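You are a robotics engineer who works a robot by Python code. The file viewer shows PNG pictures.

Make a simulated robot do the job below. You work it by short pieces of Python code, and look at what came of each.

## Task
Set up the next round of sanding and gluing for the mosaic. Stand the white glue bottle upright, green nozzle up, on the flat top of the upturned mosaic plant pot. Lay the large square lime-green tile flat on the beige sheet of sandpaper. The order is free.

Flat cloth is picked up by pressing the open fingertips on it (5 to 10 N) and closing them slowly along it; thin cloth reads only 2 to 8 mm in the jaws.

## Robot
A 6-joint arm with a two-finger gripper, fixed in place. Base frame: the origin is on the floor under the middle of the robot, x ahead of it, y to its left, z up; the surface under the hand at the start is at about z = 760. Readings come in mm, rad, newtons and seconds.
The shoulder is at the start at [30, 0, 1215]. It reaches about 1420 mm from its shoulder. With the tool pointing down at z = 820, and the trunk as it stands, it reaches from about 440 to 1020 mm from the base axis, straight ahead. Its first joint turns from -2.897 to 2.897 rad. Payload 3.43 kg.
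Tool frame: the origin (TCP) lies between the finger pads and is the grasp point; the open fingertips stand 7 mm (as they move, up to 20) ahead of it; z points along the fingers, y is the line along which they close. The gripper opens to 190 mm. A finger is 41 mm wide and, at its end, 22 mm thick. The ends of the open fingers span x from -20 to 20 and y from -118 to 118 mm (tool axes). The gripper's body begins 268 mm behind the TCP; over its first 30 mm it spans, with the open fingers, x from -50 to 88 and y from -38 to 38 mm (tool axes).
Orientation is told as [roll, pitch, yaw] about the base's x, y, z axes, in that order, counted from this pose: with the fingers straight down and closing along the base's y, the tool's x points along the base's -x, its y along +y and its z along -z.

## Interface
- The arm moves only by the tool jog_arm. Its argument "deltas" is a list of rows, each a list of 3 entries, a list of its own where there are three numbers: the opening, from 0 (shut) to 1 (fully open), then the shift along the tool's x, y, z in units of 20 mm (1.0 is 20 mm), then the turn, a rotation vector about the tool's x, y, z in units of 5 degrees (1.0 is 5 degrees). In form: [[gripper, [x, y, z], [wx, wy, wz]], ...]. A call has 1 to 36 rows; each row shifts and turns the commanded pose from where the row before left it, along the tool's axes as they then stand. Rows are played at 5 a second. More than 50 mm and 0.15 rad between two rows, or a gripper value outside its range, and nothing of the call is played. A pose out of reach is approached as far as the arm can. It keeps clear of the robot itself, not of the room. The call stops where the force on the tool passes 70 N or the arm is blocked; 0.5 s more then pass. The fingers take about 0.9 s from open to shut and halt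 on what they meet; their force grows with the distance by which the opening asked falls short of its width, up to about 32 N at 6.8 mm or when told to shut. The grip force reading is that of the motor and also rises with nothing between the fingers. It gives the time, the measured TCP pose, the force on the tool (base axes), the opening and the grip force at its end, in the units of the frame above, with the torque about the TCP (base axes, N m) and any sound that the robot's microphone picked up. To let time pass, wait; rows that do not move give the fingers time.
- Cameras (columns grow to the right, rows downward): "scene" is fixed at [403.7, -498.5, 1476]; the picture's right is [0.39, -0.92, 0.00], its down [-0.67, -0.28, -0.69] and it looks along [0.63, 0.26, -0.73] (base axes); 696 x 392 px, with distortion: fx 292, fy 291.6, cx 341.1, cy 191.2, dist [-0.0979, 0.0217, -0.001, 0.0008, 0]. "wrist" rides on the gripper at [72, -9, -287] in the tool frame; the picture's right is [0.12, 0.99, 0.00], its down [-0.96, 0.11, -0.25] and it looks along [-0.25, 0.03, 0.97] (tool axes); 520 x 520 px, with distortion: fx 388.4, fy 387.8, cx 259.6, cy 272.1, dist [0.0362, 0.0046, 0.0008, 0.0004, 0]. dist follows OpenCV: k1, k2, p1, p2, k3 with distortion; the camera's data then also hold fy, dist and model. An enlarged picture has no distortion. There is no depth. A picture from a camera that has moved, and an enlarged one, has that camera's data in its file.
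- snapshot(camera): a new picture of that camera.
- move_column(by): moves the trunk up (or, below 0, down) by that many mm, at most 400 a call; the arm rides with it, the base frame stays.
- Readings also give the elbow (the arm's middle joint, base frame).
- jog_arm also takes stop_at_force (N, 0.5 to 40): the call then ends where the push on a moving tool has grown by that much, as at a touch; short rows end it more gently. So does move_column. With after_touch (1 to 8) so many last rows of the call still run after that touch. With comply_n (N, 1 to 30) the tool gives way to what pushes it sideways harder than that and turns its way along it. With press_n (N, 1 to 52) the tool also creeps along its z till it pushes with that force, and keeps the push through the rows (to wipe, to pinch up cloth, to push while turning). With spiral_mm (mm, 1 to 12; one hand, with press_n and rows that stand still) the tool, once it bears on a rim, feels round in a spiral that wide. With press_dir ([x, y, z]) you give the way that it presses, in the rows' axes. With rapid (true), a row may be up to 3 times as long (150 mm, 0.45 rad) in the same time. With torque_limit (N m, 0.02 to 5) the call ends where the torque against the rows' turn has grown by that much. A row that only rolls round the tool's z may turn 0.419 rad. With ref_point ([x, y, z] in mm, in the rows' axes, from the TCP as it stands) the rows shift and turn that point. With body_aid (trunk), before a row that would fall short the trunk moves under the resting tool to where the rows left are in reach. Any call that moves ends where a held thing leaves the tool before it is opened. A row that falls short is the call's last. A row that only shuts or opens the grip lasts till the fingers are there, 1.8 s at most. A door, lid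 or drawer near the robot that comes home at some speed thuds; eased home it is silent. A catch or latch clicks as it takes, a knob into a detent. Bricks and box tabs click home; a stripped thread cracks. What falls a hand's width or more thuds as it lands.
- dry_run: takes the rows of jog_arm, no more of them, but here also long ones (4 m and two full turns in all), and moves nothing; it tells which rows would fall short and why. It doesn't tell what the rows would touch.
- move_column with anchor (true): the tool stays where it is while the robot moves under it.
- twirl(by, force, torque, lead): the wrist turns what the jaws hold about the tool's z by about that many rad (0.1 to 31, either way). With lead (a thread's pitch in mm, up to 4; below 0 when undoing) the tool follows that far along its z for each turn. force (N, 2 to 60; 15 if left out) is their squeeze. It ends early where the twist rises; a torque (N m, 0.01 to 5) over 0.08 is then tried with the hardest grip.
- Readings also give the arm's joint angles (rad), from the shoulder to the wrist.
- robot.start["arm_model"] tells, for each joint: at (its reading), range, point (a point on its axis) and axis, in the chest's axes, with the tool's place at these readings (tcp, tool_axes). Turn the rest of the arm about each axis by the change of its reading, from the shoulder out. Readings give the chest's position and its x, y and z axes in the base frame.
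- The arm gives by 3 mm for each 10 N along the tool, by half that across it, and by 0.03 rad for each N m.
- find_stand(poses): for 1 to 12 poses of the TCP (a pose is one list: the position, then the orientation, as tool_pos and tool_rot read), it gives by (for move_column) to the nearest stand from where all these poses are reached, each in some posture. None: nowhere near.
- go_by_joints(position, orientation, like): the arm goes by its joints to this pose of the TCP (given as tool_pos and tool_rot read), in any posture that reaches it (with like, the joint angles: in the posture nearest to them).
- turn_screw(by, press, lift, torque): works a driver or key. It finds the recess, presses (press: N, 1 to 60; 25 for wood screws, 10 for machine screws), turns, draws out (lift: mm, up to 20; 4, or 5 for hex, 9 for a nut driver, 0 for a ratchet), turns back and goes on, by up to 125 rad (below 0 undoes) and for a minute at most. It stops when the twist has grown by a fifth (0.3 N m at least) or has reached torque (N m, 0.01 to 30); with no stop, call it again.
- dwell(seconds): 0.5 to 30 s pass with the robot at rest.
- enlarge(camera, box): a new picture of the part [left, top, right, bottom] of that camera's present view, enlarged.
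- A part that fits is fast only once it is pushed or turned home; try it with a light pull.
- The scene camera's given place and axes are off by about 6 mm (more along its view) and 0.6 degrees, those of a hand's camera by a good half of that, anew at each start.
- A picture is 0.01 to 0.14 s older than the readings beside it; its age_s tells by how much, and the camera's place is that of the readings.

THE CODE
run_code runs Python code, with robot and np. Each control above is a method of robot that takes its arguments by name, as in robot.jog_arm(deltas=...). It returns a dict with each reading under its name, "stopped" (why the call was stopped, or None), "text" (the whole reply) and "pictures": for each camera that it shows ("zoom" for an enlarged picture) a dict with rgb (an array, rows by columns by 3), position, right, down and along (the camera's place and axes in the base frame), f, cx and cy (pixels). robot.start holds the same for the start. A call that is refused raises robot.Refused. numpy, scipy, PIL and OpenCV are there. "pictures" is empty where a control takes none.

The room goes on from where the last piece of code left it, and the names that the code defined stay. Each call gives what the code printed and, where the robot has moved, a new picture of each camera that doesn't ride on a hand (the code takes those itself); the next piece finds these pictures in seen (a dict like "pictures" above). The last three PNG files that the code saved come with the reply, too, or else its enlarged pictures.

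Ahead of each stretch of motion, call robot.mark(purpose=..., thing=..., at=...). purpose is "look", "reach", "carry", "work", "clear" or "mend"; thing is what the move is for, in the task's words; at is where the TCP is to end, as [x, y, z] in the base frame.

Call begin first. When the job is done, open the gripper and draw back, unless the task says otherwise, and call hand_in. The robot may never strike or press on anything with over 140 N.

Request:
begin()

```text
The code runs in /workdir/runs/start0.
t: 0.0
tool_pos: [625.0, 211.3, 1092.3]
tool_rot: [0.0, 0.001, 0.001]
ft_force: [0.3, -1.0, -1.1]
wrist_torque: [-0.01, 0.05, 0.02]
opening: 189.8
grasp_force: 0.0
joint angles: [-0.342, 0.386, 0.0, 1.812, 0.0, 0.942, 0.342]
elbow: [269.1, 89.5, 1727.0]
trunk travel left (down, up): [-192.0, 248.0]
chest position: [1.5, -0.3, 1212.7]
chest axes: [[1.0, 0.0004, -0.0007], [-0.0004, 1.0, -0.0001], [0.0007, 0.0001, 1.0]]
at 0 s; pictures: scene
```

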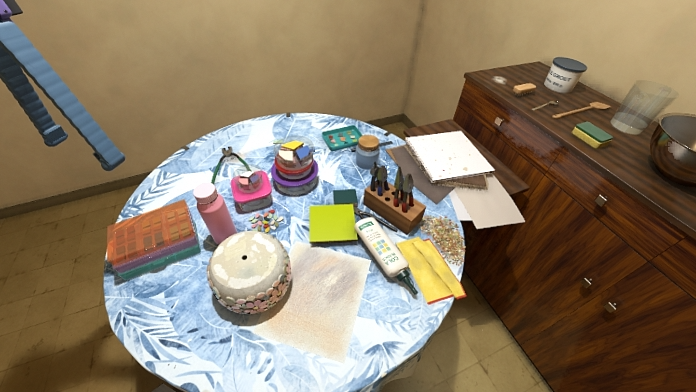

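```python
from PIL import Image
import cv2
print(robot.start.keys())
print(robot.start['arm_model'])
s=robot.snapshot(camera='scene'); P=s['pictures']['scene']
print({k:v for k,v in P.items() if k!='rgb'})
w=robot.snapshot(camera='wrist'); W0=w['pictures']['wrist']
print({k:v for k,v in W0.items() if k!='rgb'})
Image.fromarray(W0['rgb']).save('w0.png')
z1=robot.enlarge(camera='scene',box=[180,120,480,380])['pictures']['zoom']
Image.fromarray(z1['rgb']).save('z1.png')
z2=robot.enlarge(camera='scene',box=[295,185,435,310])['pictures']['zoom']
Image.fromarray(z2['rgb']).save('z2.png')
print({k:v for k,v in z2.items() if k!='rgb'}, z2['rgb'].shape)
```

```text
dict_keys(['stopped', 'text', 't', 'tool_pos', 'tool_rot', 'ft_force', 'wrist_torque', 'opening', 'grasp_force', 'joint angles', 'elbow', 'trunk travel left (down, up)', 'chest position', 'chest axes', 'pictures', 'arm_model'])
{'at': [-0.34208, 0.38659, 0.0, 1.81235, 0.0, 0.94265, 0.34156], 'range': [[-2.86234, 2.86234], [-1.46608, 2.05949], [0.0, 0.0], [0.03491, 2.56563], [-2.86234, 2.86234], [-2.00713, 2.00713], [-3.00197, 3.00197]], 'point': [[29.2, -0.1, -176.5], [29.1, -0.1, 1.5], [89.7, 21.5, 160.0], [270.4, 86.0, 512.7], [400.3, 132.2, 468.3], [623.3, 211.6, 296.7], [623.3, 211.6, 226.7]], 'axis': [[0.0007, 0.0001, -1.0], [-0.3355, 0.9421, -0.0002], [0.0, 0.0, 0.0], [-0.3355, 0.9421, -0.0002], [0.7627, 0.2715, -0.5871], [-0.3355, 0.942, -0.0002], [0.0007, 0.0, -1.0]], 'slides': [False, False, False, False, False, False, False], 'tcp': [623.6, 211.6, -118.3], 'tool_axes': [[-1.0, -0.0005, -0.0007], [-0.0005, 1.0, 0.0], [0.0007, 0.0, -1.0]]}
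{'position': array([ 403.7, -498.5, 1476. ]), 'right': array([ 0.3858, -0.9226,  0.    ]), 'down': array([-0.6707, -0.2805, -0.6866]), 'along': array([ 0.6335,  0.2649, -0.727 ]), 'f': 292.0, 'cx': 341.1, 'cy': 191.2, 'fy': 291.6, 'dist': array([-0.0979,  0.0217, -0.001 ,  0.0008,  0.    ]), 'model': 'radial', 'age_s': 0.029}
{'position': array([ 553.1,  203.4, 1380.1]), 'right': array([-0.1191,  0.9929, -0.0022]), 'down': array([0.9619, 0.1159, 0.2478]), 'along': array([ 0.2462,  0.0274, -0.9689]), 'f': 388.4, 'cx': 259.6, 'cy': 272.1, 'fy': 387.8, 'dist': array([0.0362, 0.0046, 0.0008, 0.0004, 0.    ]), 'model': 'radial', 'age_s': 0.022}
{'position': array([ 403.7, -498.5, 1476. ]), 'right': array([ 0.3858, -0.9226,  0.    ]), 'down': array([-0.6707, -0.2805, -0.6866]), 'along': array([ 0.6335,  0.2649, -0.727 ]), 'f': 885.1, 'cx': 273.2, 'cy': 18.9, 'age_s': 0.029} (390, 696, 3)
at 0 s; pictures: w0.png, z1.png, z2.png
```

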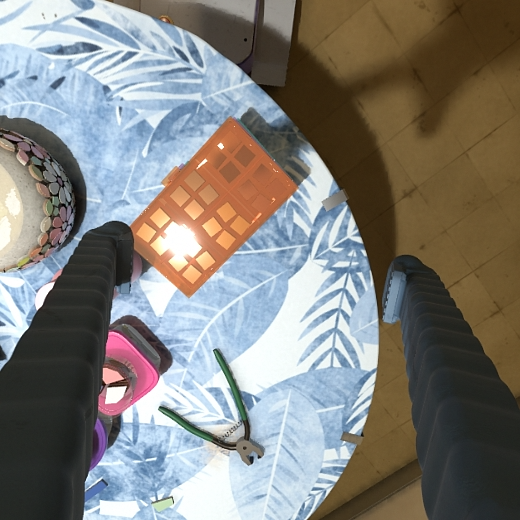

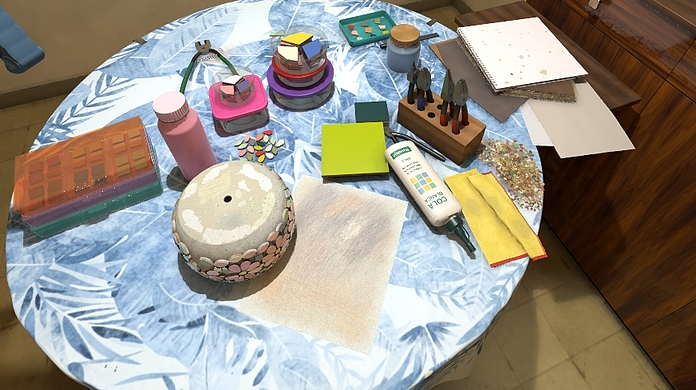

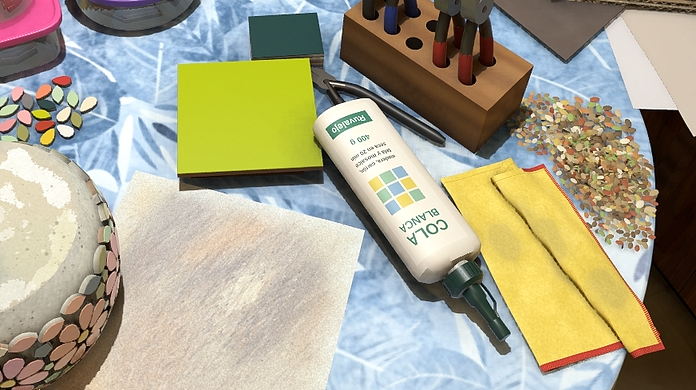

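```python
def ray(P,u,v):
    if P.get('dist') is not None and 'model' in P:
        K=np.array([[P['f'],0,P['cx']],[0,P.get('fy',P['f']),P['cy']],[0,0,1]])
        x,y=cv2.undistortPoints(np.array([[[u,v]]],float),K,np.array(P['dist']))[0,0]
    else:
        x,y=(u-P['cx'])/P['f'],(v-P['cy'])/P.get('fy',P['f'])
    d=x*np.array(P['right'])+y*np.array(P['down'])+np.array(P['along'])
    return np.array(P['position']),d/np.linalg.norm(d)
def atz(P,u,v,z):
    o,d=ray(P,u,v); return o+d*(z-o[2])/d[2]
def proj(P,X):
    X=np.array(X,float)-np.array(P['position'])
    c=np.array([X@P['right'],X@P['down'],X@P['along']])
    if 'model' in P:
        K=np.array([[P['f'],0,P['cx']],[0,P.get('fy',P['f']),P['cy']],[0,0,1]])
        return cv2.projectPoints(c[None],np.zeros(3),np.zeros(3),K,np.array(P['dist']))[0][0,0]
    return np.array([P['cx']+P['f']*c[0]/c[2],P['cy']+P['f']*c[1]/c[2]])
def tri(*obs):
    A=np.zeros((3,3));b=np.zeros(3);rs=[]
    for P,u,v in obs:
        o,d=ray(P,u,v);M=np.eye(3)-np.outer(d,d);A+=M;b+=M@o;rs.append((M,o))
    X=np.linalg.solve(A,b)
    return X,[float(np.linalg.norm(M@(X-o))) for M,o in rs]
def zoom(cam,box,name,up=2):
    z=robot.enlarge(camera=cam,box=box)['pictures']['zoom']
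    im=Image.fromarray(z['rgb']); im.resize((im.width*up,im.height*up),Image.LANCZOS).save(name)
    return z
np.set_printoptions(precision=3,suppress=True)
Zt=zoom('scene',[285,187,401,252],'zt.png')
Zb=zoom('scene',[310,208,480,304],'zb.png')
Zp=zoom('scene',[170,222,350,324],'zp.png')
```

```text
at 0 s; pictures: zt.png, zb.png, zp.png
```

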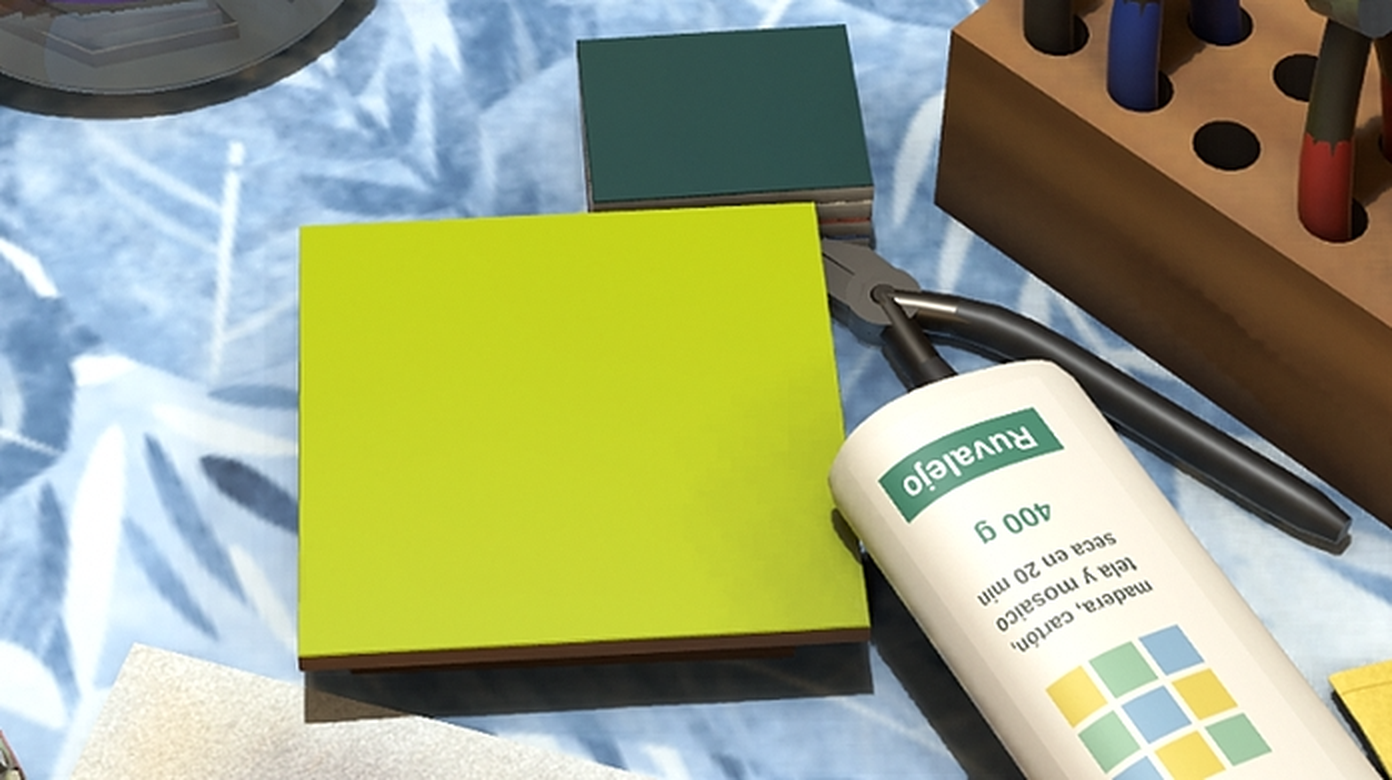

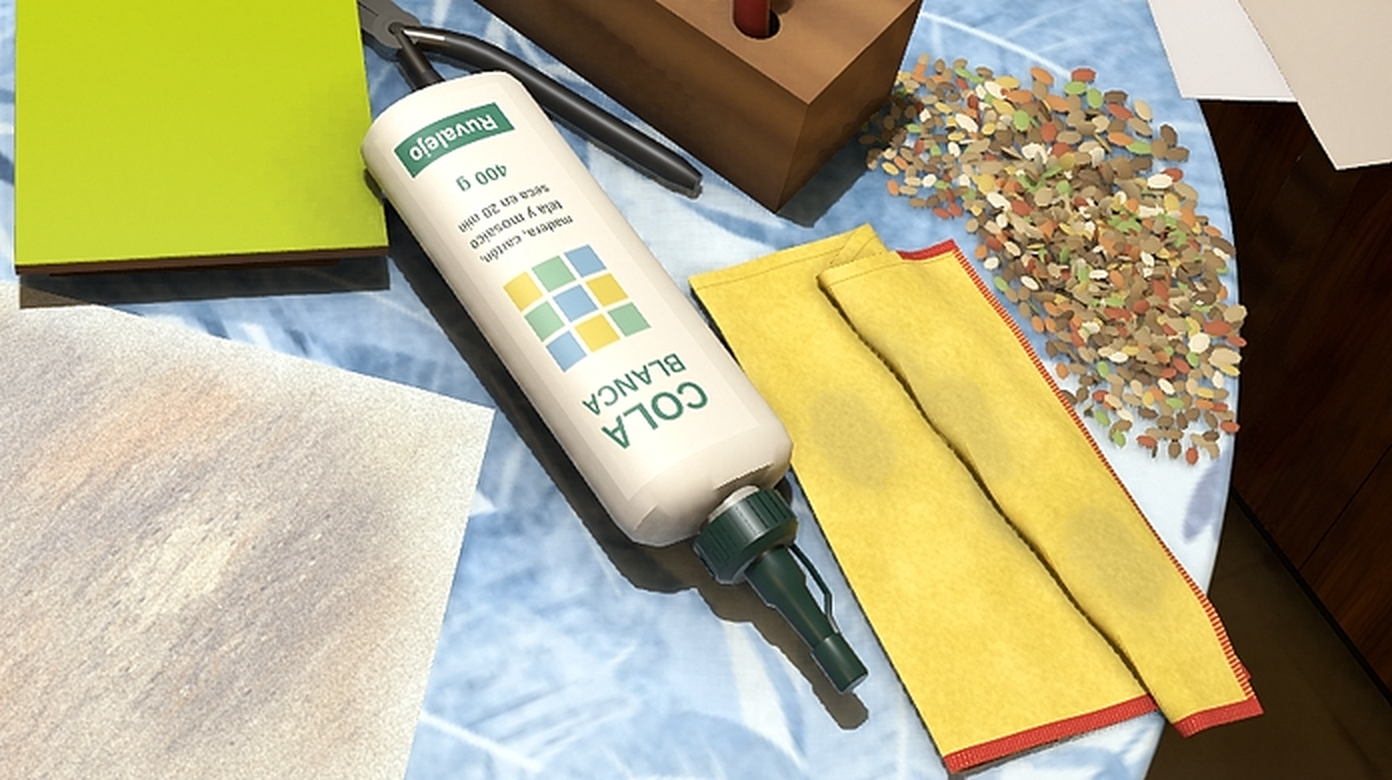

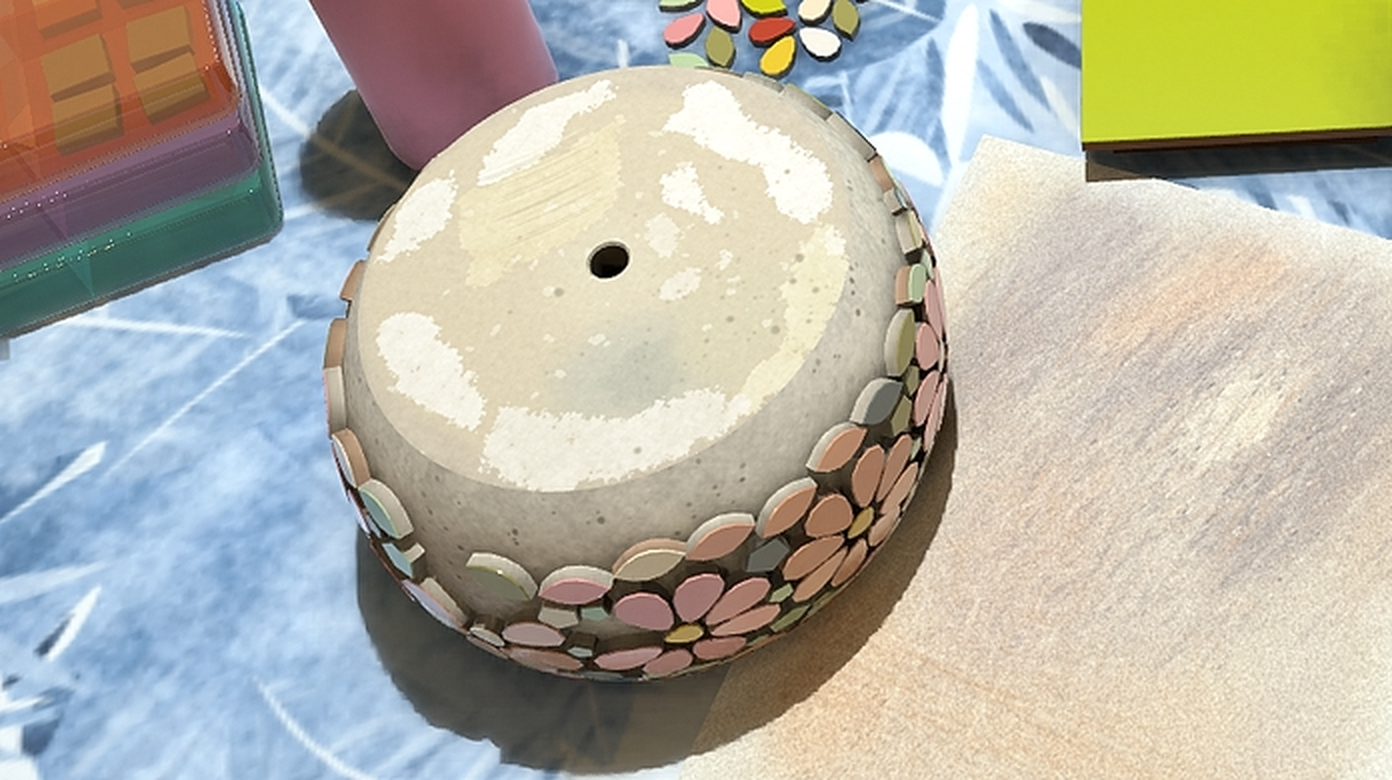

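```python
def A(Z,u,v,z,up=2): return atz(Z,(u+.5)/up-.5,(v+.5)/up-.5,z)
for z in (780,790,800):
    c=[A(Zt,*p,z) for p in [(301,227),(815,203),(869,627),(300,657)]]
    print(z,c,[np.linalg.norm(c[i]-c[(i+1)%4]) for i in range(4)])
print('dark',[A(Zt,*p,790) for p in [(578,41),(845,25),(872,185),(593,202)]])
print('bottle',[A(Zb,*p,782) for p in [(364,150),(520,80),(630,540),(792,450),(745,535),(852,682)]])
print('pot hole',[A(Zp,609,260,z) for z in (850,870,890,910)])
print('sand',[atz(z1,*p,760) for p in [(300,174),(408,203),(370,355),(237,309)]])
print('pink',[atz(z1,*p,z) for p,z in [((171,103),900),((200,175),760)]])
print('block',[A(Zb,779,212,760),A(Zt,935,203,760),A(Zb,890,100,760)])
print('pliers',[A(Zt,1345,535,765),A(Zt,880,295,768)])
print('cloth',[A(Zb,692,278,762),A(Zb,945,770,762)])
Zw=zoom('wrist',[0,100,260,360],'zw.png')
Zw2=zoom('wrist',[70,280,310,520],'zw2.png')
Zs2=zoom('scene',[90,135,330,290],'zs2.png')
```

```text
780 [array([ 913.252, -178.882,  780.   ]), array([ 973.292, -300.816,  780.   ]), array([ 853.537, -360.823,  780.   ]), array([ 793.592, -239.377,  780.   ])] [np.float64(135.91403165486034), np.float64(133.94808255069796), np.float64(135.43498017377792), np.float64(134.0830536257882)]
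790 [array([ 905.931, -183.474,  790.   ]), array([ 965.108, -303.656,  790.   ]), array([ 847.074, -362.801,  790.   ]), array([ 787.99, -243.1 ,  790.  ])] [np.float64(133.9612438437273), np.float64(132.02354113473942), np.float64(133.48907528622365), np.float64(132.15657297024535)]
800 [array([ 898.61 , -188.066,  800.   ]), array([ 956.924, -306.496,  800.   ]), array([ 840.611, -364.779,  800.   ]), array([ 782.388, -246.823,  800.   ])] [np.float64(132.00845603259424), np.float64(130.0989997187813), np.float64(131.54317039866928), np.float64(130.23009231470243)]
dark [array([ 994.646, -222.97 ,  790.   ]), array([1028.412, -288.044,  790.   ]), array([ 976.707, -315.216,  790.   ]), array([ 943.044, -249.997,  790.   ])]
bottle [array([ 889.131, -337.75 ,  782.   ]), array([ 943.639, -381.572,  782.   ]), array([ 775.132, -474.987,  782.   ]), array([ 828.022, -516.409,  782.   ]), array([ 791.475, -509.475,  782.   ]), array([ 755.693, -553.014,  782.   ])]
pot hole [array([ 649.916, -137.68 ,  850.   ]), array([ 642.05 , -149.208,  870.   ]), array([ 634.184, -160.735,  890.   ]), array([ 626.317, -172.263,  910.   ])]
sand [array([ 790.659, -189.211,  760.   ]), array([ 813.026, -416.453,  760.   ]), array([ 545.092, -446.149,  760.   ]), array([ 521.92 , -221.443,  760.   ])]
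pink [array([761.764,  59.531, 900.   ]), array([709.011,  -0.281, 760.   ])]
block [array([ 938.271, -488.63 ,  760.   ]), array([1002.286, -325.331,  760.   ]), array([1007.8  , -516.359,  760.   ])]
pliers [array([ 934.545, -457.748,  765.   ]), array([ 959.852, -324.722,  768.   ])]
cloth [array([ 895.425, -466.02 ,  762.   ]), array([ 748.887, -587.905,  762.   ])]
at 0 s; pictures: zw.png, zw2.png, zs2.png
```

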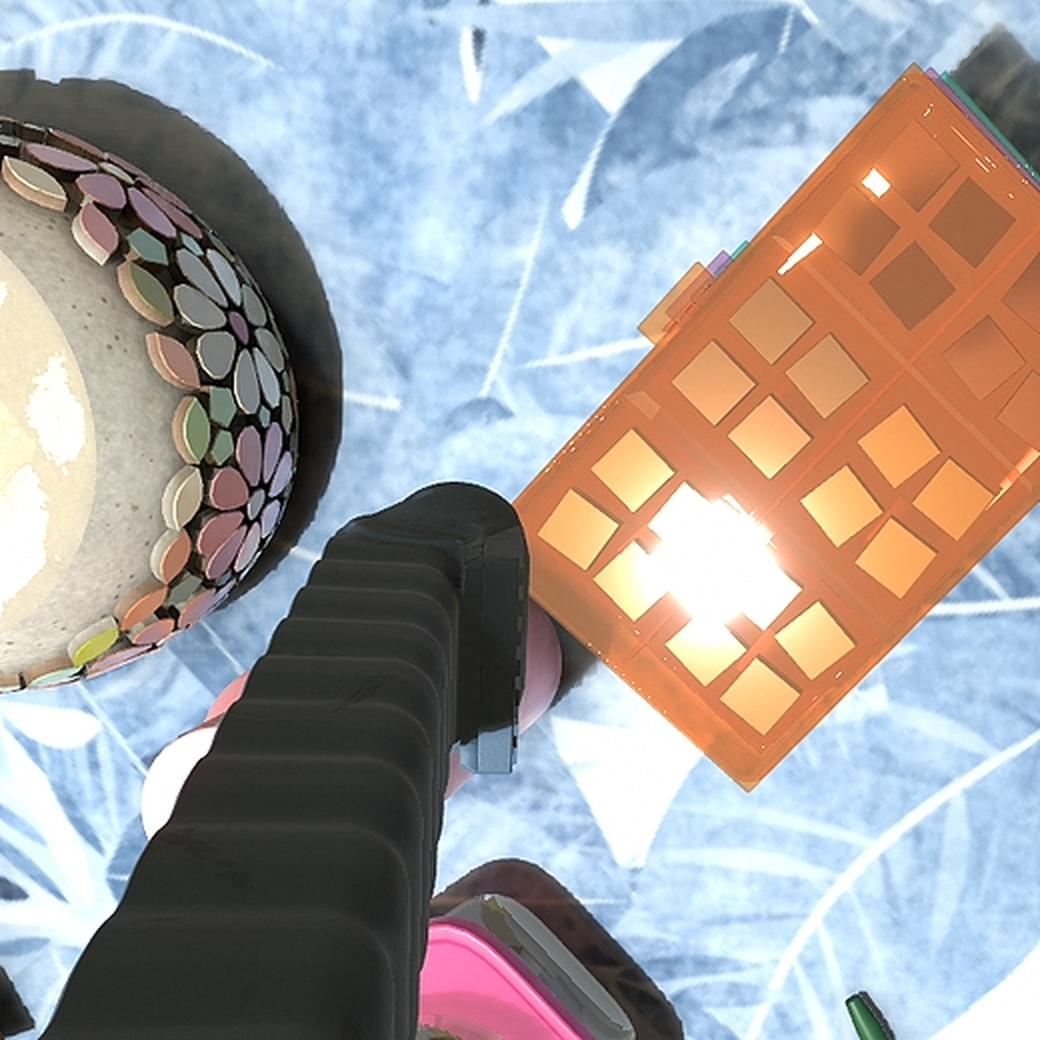

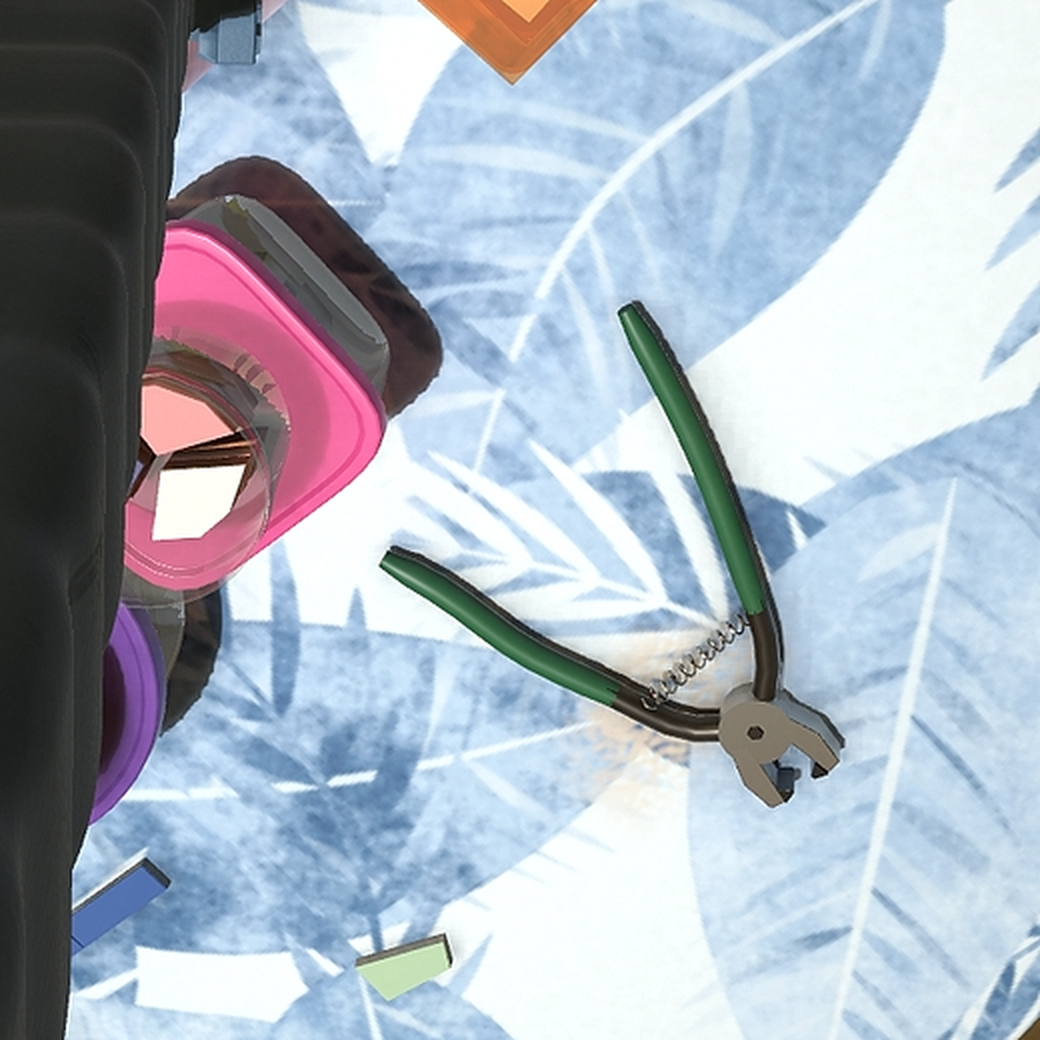

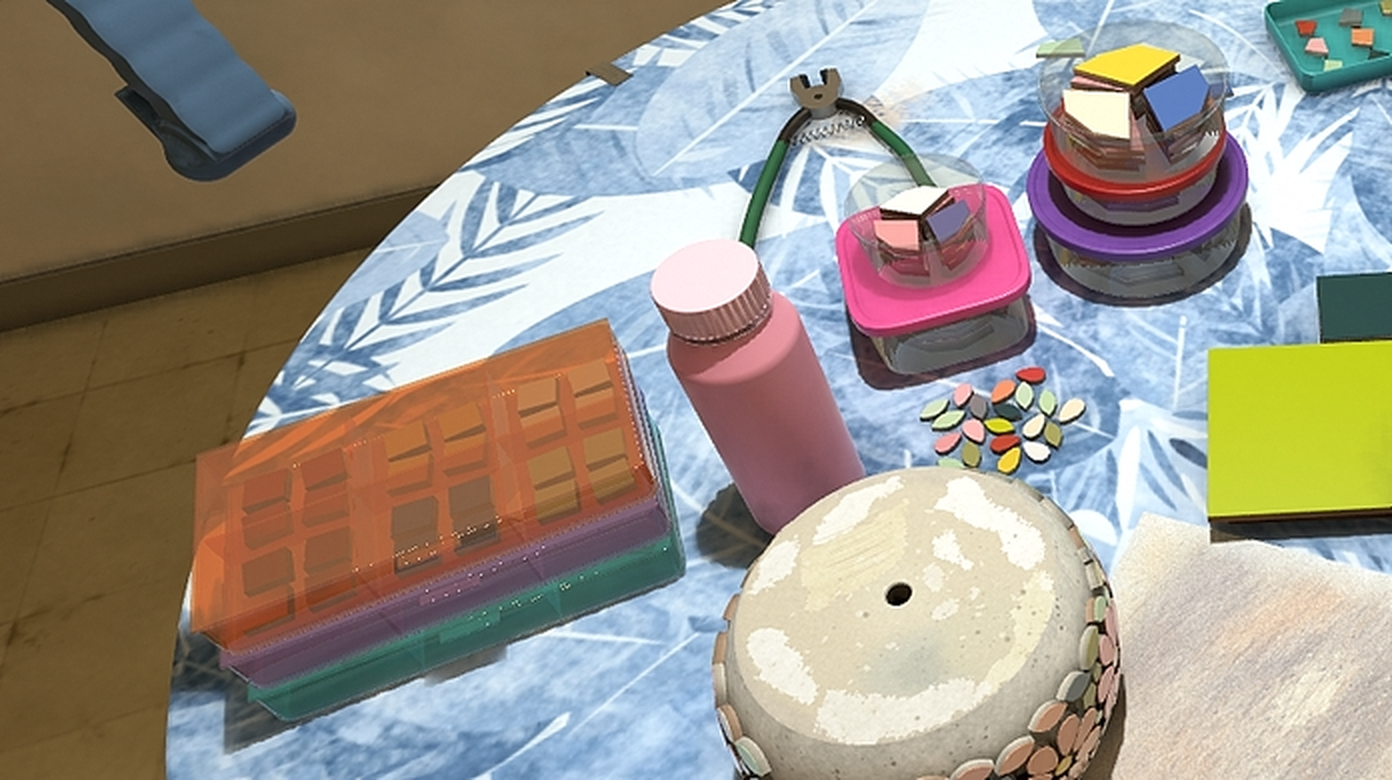

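```python
def O(Z,u,v,up=2): return (Z,(u+.5)/up-.5,(v+.5)/up-.5)
print('pivot',tri(O(Zw2,754,732),O(Zs2,818,97)))
print('box corner',tri(O(Zw,750,792),O(Zs2,607,319)))
print('box corner2',tri(O(Zw,915,64),O(Zs2,192,630)))
print('table line end',tri(O(Zw,398,404),O(Zp,243,335)))
print('shard',tri(O(Zw2,405,965),O(Zs2,1060,47)))
from scipy.optimize import least_squares
rim_s=[(362,340),(385,410),(440,462),(540,491),(640,476),(740,421),(810,350),(848,260),(835,180),(780,110),(700,77),(600,80),(500,120),(420,190),(375,270)]
rim_w=[(0,252),(40,300),(72,360),(92,430),(95,500),(75,570),(30,625)]
def res(p):
    r=[]
    for Z,pts in((Zp,rim_s),(Zw,rim_w)):
        for u,v in pts:
            X=A(Z,u,v,p[2]); r.append(np.hypot(X[0]-p[0],X[1]-p[1])-p[3])
    X=A(Zp,609,260,p[2]); r+= list(3*(X[:2]-p[:2]))
    return r
f=least_squares(res,[640,-150,870,80]);print(f.x,np.array(f.fun))
```

```text
pivot (array([1027.747,  231.485,  783.699]), [0.2389953740847811, 0.23899537408434146])
box corner (array([731.067, 125.729, 867.849]), [0.5792066927679518, 0.5792066927679946])
box corner2 (array([490.476, 159.02 , 871.834]), [0.7800914666017009, 0.7800914666016594])
table line end (array([605.105, -15.946, 813.298]), [14.828564995400761, 14.828564995400807])
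shard (array([1171.049,   94.294,  774.03 ]), [0.3105073537383083, 0.3105073537386658])
[ 635.526 -159.131  885.962   75.026] [ 1.369  1.41   1.335  1.736  1.388  0.341  0.924  1.285 -1.022 -1.834
 -1.763 -1.692 -1.336 -1.036 -0.233 -2.226 -2.594 -2.678 -1.697  0.511
  3.066  4.746  0.738  2.17 ]
at 0 s; pictures: none, as the robot has not moved
```

```python
from scipy.spatial.transform import Rotation as Ro, Slerp
from scipy.interpolate import CubicSpline, PchipInterpolator
R0=np.diag([-1.,1,-1])
def RM(rpy): return Ro.from_euler('xyz',rpy).as_matrix()@R0
def RPY(R): return Ro.from_matrix(R@R0.T).as_euler('xyz')
def RD(yaw,tilt,roll=0): return RM(np.radians([roll,-tilt,yaw]))
last=robot.start
def cur(): return np.array(last['tool_pos'],float),RM(last['tool_rot'])
def rows_from(poses,start=None):
    p,R=start if start is not None else cur(); rows=[]
    for q,Q,g in poses:
        rows.append([float(np.clip(g/190,0,1)),(R.T@(np.array(q)-p)/20).tolist(),(Ro.from_matrix(R.T@Q).as_rotvec()/np.radians(5)).tolist()])
        p,R=np.array(q,float),Q
    return rows
AM=robot.start['arm_model']; CH=np.array(robot.start['chest position'])
def fk(q,dz=0):
    T=np.eye(4); pts=[]
    for i in range(7):
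        a=np.array(AM['axis'][i]);p=np.array(AM['point'][i])
        pts.append(T[:3,:3]@p+T[:3,3]+CH+[0,0,dz])
        if i==2: continue
        Rr=Ro.from_rotvec(a/np.linalg.norm(a)*(q[i]-AM['at'][i])).as_matrix()
        M=np.eye(4);M[:3,:3]=Rr;M[:3,3]=p-Rr@p;T=T@M
    return T[:3,:3]@np.array(AM['tcp'])+T[:3,3]+CH+[0,0,dz],T[:3,:3]@np.array(AM['tool_axes']).T,pts
def ik(p,R,q0):
    idx=[0,1,3,4,5,6]
    def f(x):
        q=np.zeros(7);q[idx]=x;a,B,_=fk(q)
        return np.r_[a-p,300*Ro.from_matrix(B@R.T).as_rotvec()]
    s=least_squares(f,np.array(q0)[idx]);q=np.zeros(7);q[idx]=s.x
    return q,np.linalg.norm(s.fun)
def segd(a,b,c):
    t=np.clip((c-a)@(b-a)/((b-a)@(b-a)),0,1);return np.linalg.norm(a+t*(b-a)-c)
G=np.array([857,-430,792.])
for a in (20,25,30,40):
    q,e=ik(G,RD(50,a),AM['at']);pts=fk(q)[2]
    print('grasp',a,q,round(e,1),'cam',round(segd(pts[3],pts[5],P['position'])))
    for ph in (10,20,30,40,50):
        q2,e=ik(np.array([636,-159,980.]),RD(ph,90-a),q);pts=fk(q2)[2]
        print('   place',ph,q2,round(e,1),'cam',round(segd(pts[3],pts[5],P['position'])),pts[5])
```

```text
grasp 20 [ 0.632  1.156  0.     1.057  0.432  0.951 -1.762] 0.0 cam 203
   place 10 [ 0.797  0.926  0.     2.714  2.253  1.523 -3.548] 0.0 cam 164 [ 251.914 -226.691 1121.85 ]
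   place 20 [ 0.885  0.876  0.     2.578  1.995  1.338 -3.444] 0.0 cam 168 [ 269.504 -292.362 1121.847]
   place 30 [ 0.923  0.856  0.     2.428  1.745  1.242 -3.291] 0.0 cam 165 [ 298.232 -353.984 1121.843]
   place 40 [ 0.928  0.862  0.     2.27   1.512  1.222 -3.13 ] 0.0 cam 151 [ 337.226 -409.68  1121.84 ]
   place 50 [ 0.911  0.886  0.     2.106  1.307  1.257 -2.987] 0.0 cam 132 [ 385.3   -457.758 1121.838]
grasp 25 [ 0.669  1.169  0.     1.062 -2.605 -0.97   1.278] 0.0 cam 188
   place 10 [ 0.762  0.821  0.     2.714 -0.837 -1.385 -0.32 ] 0.0 cam 212 [ 265.593 -224.343 1155.369]
   place 20 [ 0.851  0.788  0.     2.583 -1.113 -1.226 -0.227] 0.0 cam 202 [ 282.567 -287.667 1155.371]
   place 30 [ 0.892  0.781  0.     2.437 -1.381 -1.147 -0.082] 0.0 cam 187 [ 310.277 -347.079 1155.374]
   place 40 [ 0.901  0.795  0.     2.283 -1.629 -1.137  0.071] 0.0 cam 164 [ 347.882 -400.777 1155.376]
   place 50 [ 0.888  0.824  0.     2.123 -1.844 -1.179  0.207] 0.0 cam 140 [ 394.238 -447.13  1155.378]
grasp 30 [ 0.704  1.188  0.     1.059 -2.506 -1.001  1.185] 0.0 cam 176
   place 10 [ 0.721  0.72   0.     2.7   -0.799 -1.232 -0.229] 0.0 cam 255 [ 282.056 -221.437 1187.485]
   place 20 [ 0.811  0.704  0.     2.576 -1.092 -1.106 -0.142] 0.0 cam 231 [ 298.275 -281.946 1187.487]
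   place 30 [ 0.855  0.709  0.     2.437 -1.376 -1.048 -0.005] 0.0 cam 205 [ 324.753 -338.718 1187.489]
   place 40 [ 0.868  0.731  0.     2.29  -1.636 -1.05   0.14 ] 0.0 cam 176 [ 360.685 -390.029 1187.491]
   place 50 [ 0.859  0.765  0.     2.137 -1.86  -1.101  0.267] 0.0 cam 149 [ 404.981 -434.323 1187.492]
grasp 40 [ 0.769  1.246  0.     1.029 -2.335 -1.092  1.029] 0.0 cam 168
   place 10 [ 0.632  0.546  0.     2.636 -0.783 -0.9   -0.037] 0.0 cam 307 [ 322.916 -214.223 1246.747]
   place 20 [ 0.717  0.559  0.     2.533 -1.105 -0.849  0.059] 0.0 cam 268 [ 337.261 -267.746 1246.748]
   place 30 [ 0.766  0.582  0.     2.414 -1.414 -0.84   0.189] 0.0 cam 231 [ 360.681 -317.964 1246.749]
   place 40 [ 0.787  0.616  0.     2.284 -1.688 -0.876  0.315] 0.0 cam 196 [ 392.464 -363.353 1246.75 ]
   place 50 [ 0.787  0.658  0.     2.149 -1.918 -0.946  0.416] 0.0 cam 166 [ 431.645 -402.534 1246.75 ]
at 0 s; pictures: none, as the robot has not moved
```

```python
p0,Rs=cur()
camT={k:Rs.T@(W0[k]-(p0 if k=='position' else 0)) for k in('position','right','down','along')}
def wcam(p,R):
    c=dict(W0)
    for k in camT: c[k]=R@camT[k]+(p if k=='position' else 0)
    return c
pts={'pot':[636,-159,883],'tile':[876,-273,790],'base':[916,-360,785],'noz':[756,-553,785],'sand':[670,-320,762]}
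for p,R in [(np.array([700,-170,1075.]),RD(25,18)),(np.array([705,-230,1060.]),RD(30,20)),(np.array([720,-290,1040.]),RD(35,24)),(G-150*RD(50,35)[:,2],RD(50,35))]:
    print(p,{k:proj(wcam(p,R),v).round() for k,v in pts.items()})
pre=G-150*RD(50,35)[:,2]
r=robot.dry_run(deltas=rows_from([(np.array([705,-230,1060.]),RD(30,20),190),(pre,RD(50,35),110),(G,RD(50,35),110),(G+[0,0,150],RD(50,35),60),([740,-300,1020],RD(48,0),60)]))
print(r['text'])
```

```text
[ 700. -170. 1075.] {'pot': array([305., 142.]), 'tile': array([149., 223.]), 'base': array([ 87., 213.]), 'noz': array([-34.,  24.]), 'sand': array([182.,  74.])}
[ 705. -230. 1060.] {'pot': array([355., 173.]), 'tile': array([177., 230.]), 'base': array([114., 216.]), 'noz': array([12., 17.]), 'sand': array([229.,  86.])}
[ 720. -290. 1040.] {'pot': array([407., 203.]), 'tile': array([207., 233.]), 'base': array([144., 214.]), 'noz': array([59.,  3.]), 'sand': array([279.,  94.])}
[ 801.697 -495.908  914.873] {'pot': array([556., 373.]), 'tile': array([312., 311.]), 'base': array([253., 284.]), 'noz': array([277.,  96.]), 'sand': array([454., 219.])}
every row is in reach
at 0 s; pictures: scene
```

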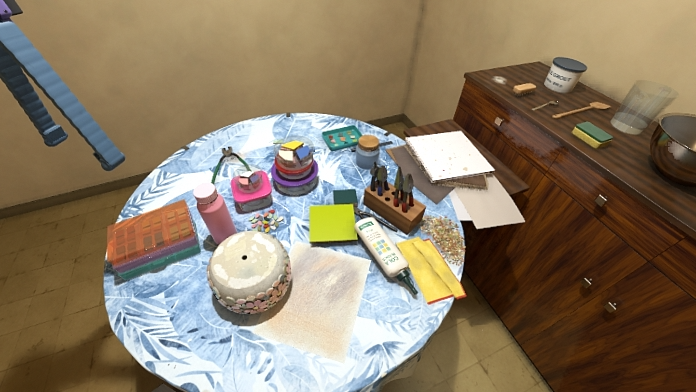

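```python
gcmd=190.
def path(wps,step=38,astep=0.11,ramp=2.5,start=None,g0=None):
    """smooth path through waypoints (p,R,opening mm)"""
    p,R=start if start is not None else cur()
    Ps=[p]+[np.array(w[0],float) for w in wps];Rr=[R]+[w[1] for w in wps];Gs=[gcmd if g0 is None else g0]+[w[2] for w in wps]
    d=[max(np.linalg.norm(Ps[i+1]-Ps[i])/step,Ro.from_matrix(Rr[i].T@Rr[i+1]).magnitude()/astep,1e-3) for i in range(len(wps))]
    s=np.r_[0,np.cumsum(d)]
    rv=[Ro.from_matrix(R.T@Q).as_rotvec() for Q in Rr]
    F=PchipInterpolator(s,np.c_[np.array(Ps),np.array(rv),Gs])
    n=max(2,int(np.ceil(s[-1]+ramp)))
    t=np.arange(n)+.5;v=np.minimum(1,np.minimum(t,n-t)/max(ramp,1e-6));u=np.cumsum(v)/v.sum()*s[-1]
    return [(x[:3],R@Ro.from_rotvec(x[3:6]).as_matrix(),x[6]) for x in F(u)]
def play(poses,**kw):
    global last,gcmd
    last=robot.jog_arm(deltas=rows_from(poses),**kw);gcmd=poses[-1][2]
    print(last['text']);return last
def wsnap(name):
    W=robot.snapshot(camera='wrist')['pictures']['wrist']
    Image.fromarray(W['rgb']).resize((1040,1040),Image.LANCZOS).save(name);return W
robot.mark(purpose='reach',thing='white glue bottle',at=G.tolist())
play(path([([715,-230,1050],RD(30,20),180)]))
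W1=wsnap('w1.png')
c=proj(W1,pts['pot']);Z1p=zoom('wrist',[c[0]-100,c[1]-100,c[0]+100,c[1]+100],'z1p.png')
c=proj(W1,[890,-310,790]);Z1t=zoom('wrist',[c[0]-100,c[1]-100,c[0]+100,c[1]+100],'z1t.png')
```

```text
t: 4.2
tool_pos: [714.8, -230.2, 1053.8]
tool_rot: [-0.001, -0.349, 0.522]
ft_force: [0.9, -0.8, 0.5]
wrist_torque: [0.02, -0.02, -0.04]
opening: 180.7
grasp_force: 0.0
joint angles: [0.492, 0.456, 0.0, 1.871, 0.478, 0.681, -1.368]
elbow: [287.0, -137.0, 1708.9]
joints allow a turn about the tool's z of: [4.363, -1.571]
trunk travel left (down, up): [-192.0, 248.0]
chest position: [1.3, -0.3, 1212.7]
chest axes: [[1.0, 0.0003, -0.0006], [-0.0003, 1.0, -0.0001], [0.0006, 0.0001, 1.0]]
at 4 s; pictures: scene, w1.png, z1p.png, z1t.png
```

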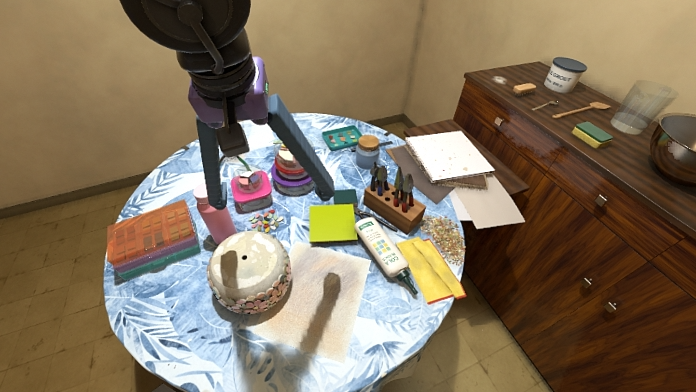

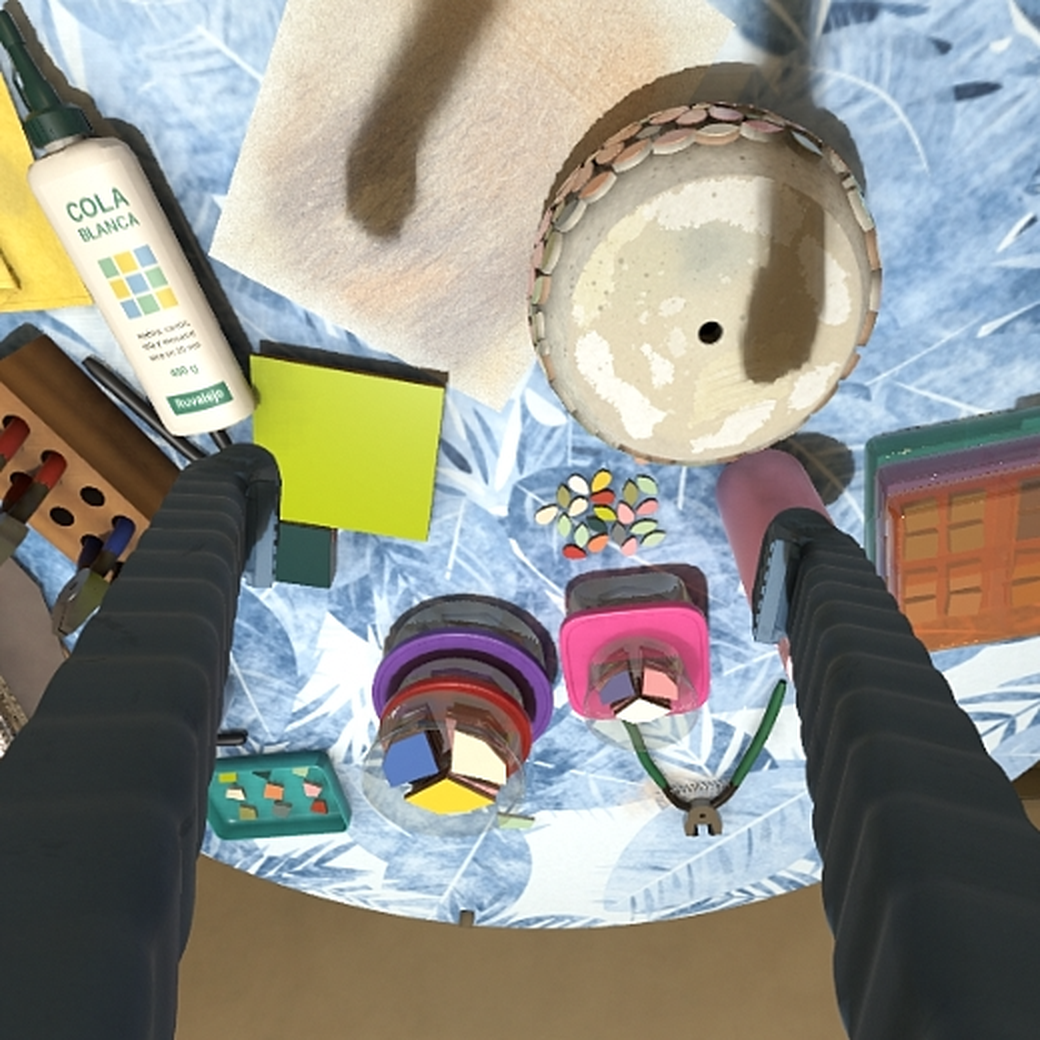

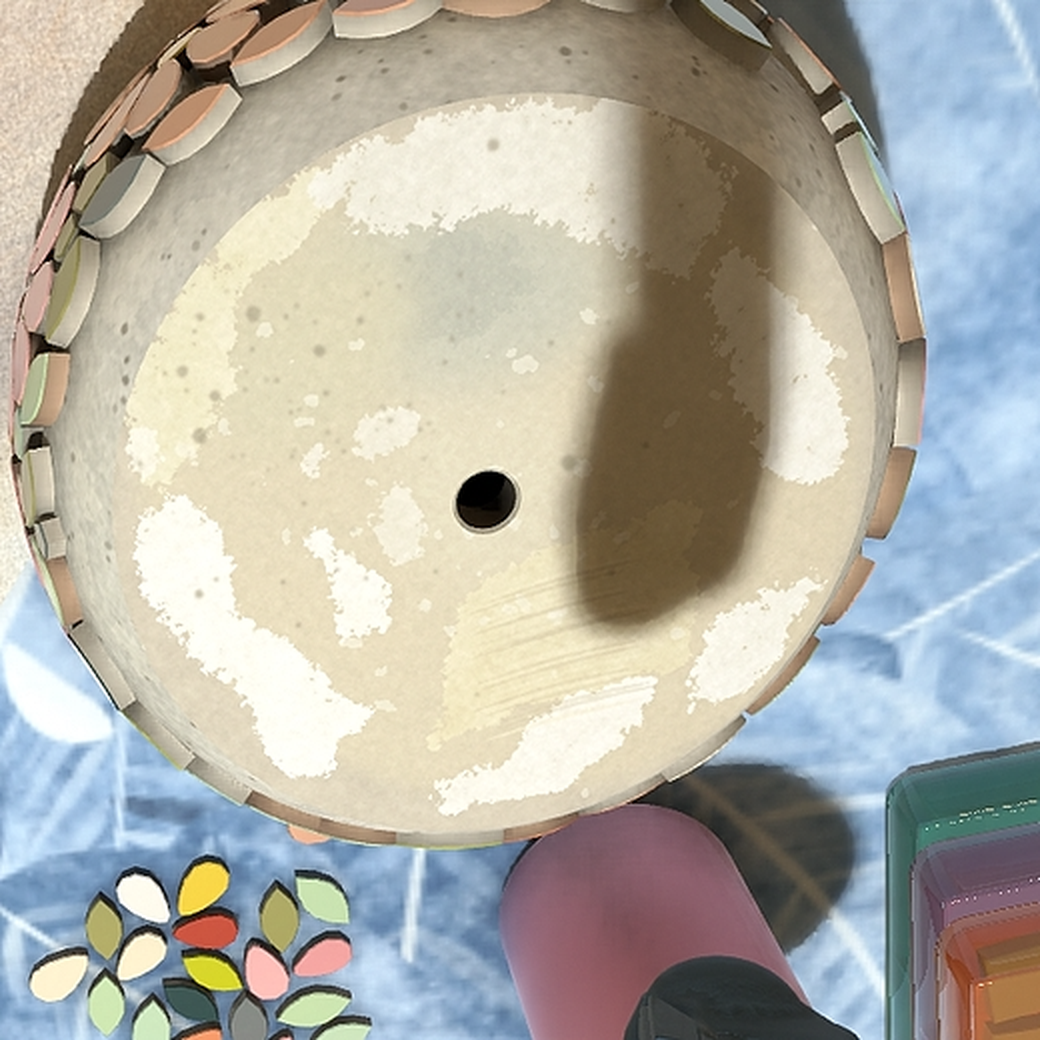

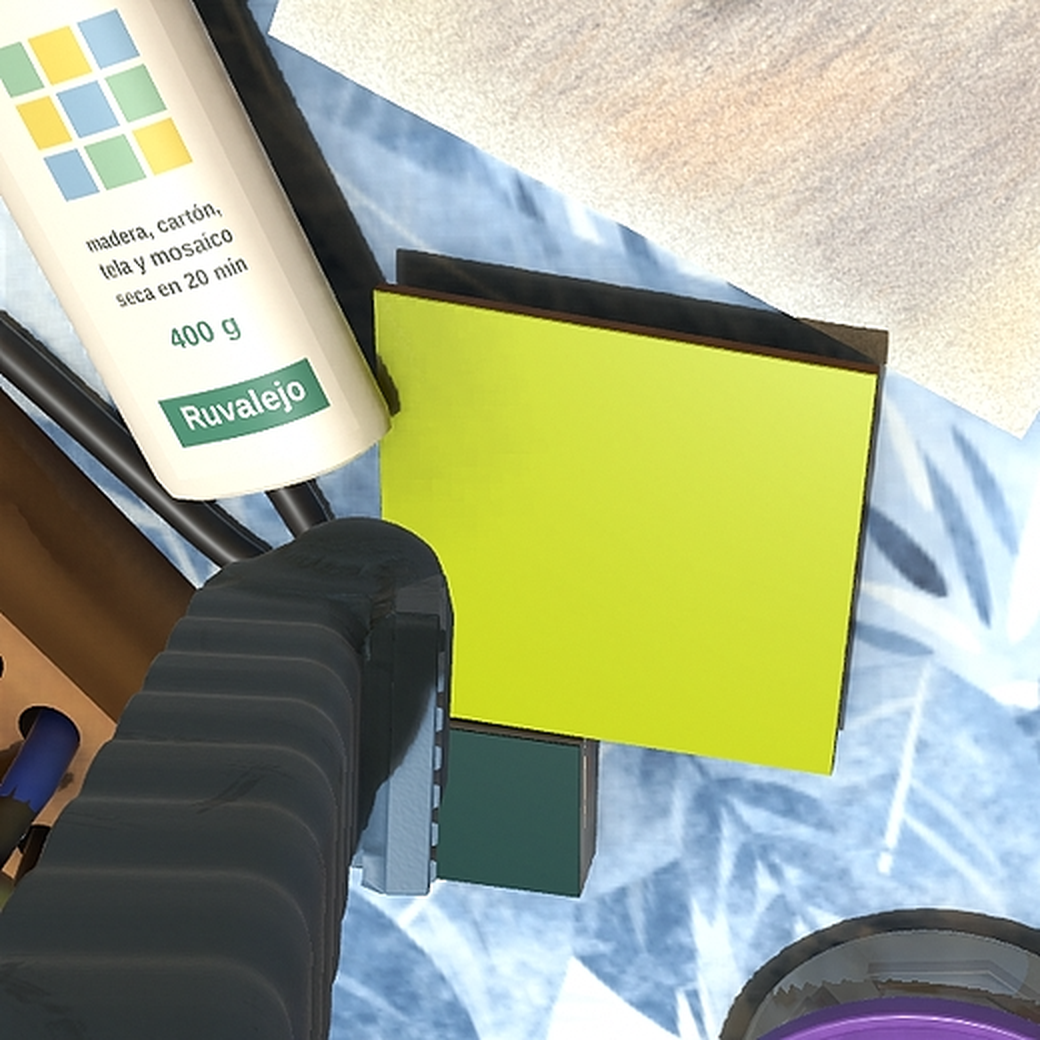

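```python
print('hole',tri(O(Z1p,486,500),O(Zp,609,260)))
print('tile FL',tri(O(Z1t,832,774),O(Zt,301,227)))
print('tile NL',tri(O(Z1t,877,375),O(Zt,300,657)))
print('tile NR',tri(O(Z1t,374,290),O(Zt,869,627)))
print('dark FL',tri(O(Z1t,580,896),O(Zt,578,41)))
print('sand FR',tri(O(Z1t,268,35),O(Zb,494,409)))
print('sand FL',tri(O(Z1t,1022,437),O(Zt,134,644)))
print('label ctr',tri(O(Z1t,87,109),O(Zb,574,304)))
print('ruva c1',tri(O(Z1t,160,401),O(Zt,1063,447)))
print('ruva c2',tri(O(Z1t,330,405),O(Zt,878,480)))
print('pivot',tri(O(W1,703,817),O(Zw2,754,732)),tri(O(W1,703,817),O(Zs2,818,97)))
print('line end',tri(O(Z1t,886,862),O(Zt,235,152)))
Z1b=zoom('wrist',[0,0,230,230],'z1b.png')
```

```text
hole (array([ 632.35 , -170.801,  901.077]), [4.365554311714774, 4.365554311715065])
tile FL (array([ 880.067, -201.52 ,  828.864]), [2.208889739767557, 2.2088897397678195])
tile NL (array([ 776.486, -254.315,  816.756]), [3.492075313903365, 3.4920753139032965])
tile NR (array([ 835.293, -368.252,  814.367]), [3.472396086850652, 3.472396086850594])
dark FL (array([ 965.847, -237.152,  825.933]), [1.6418048004924264, 1.6418048004924446])
sand FR (array([ 804.187, -420.049,  789.212]), [4.092621924393722, 4.092621924393657])
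sand FL (array([ 775.346, -210.724,  798.215]), [3.8206170234043966, 3.8206170234046595])
label ctr (array([ 822.044, -437.258,  839.14 ]), [3.7774317707113814, 3.777431770711638])
ruva c1 (array([ 880.995, -396.573,  839.815]), [2.743598145254963, 2.7435981452548126])
ruva c2 (array([ 854.026, -361.666,  842.784]), [2.887697495553346, 2.887697495553605])
pivot (array([1037.576,  232.095,  770.857]), [0.5502072438621238, 0.5502072438618566]) (array([1046.029,  247.939,  761.694]), [4.783974641894124, 4.783974641894232])
line end (array([ 905.43 , -168.559,  815.88 ]), [2.10587550317079, 2.1058755031709757])
at 4 s; pictures: z1b.png
```

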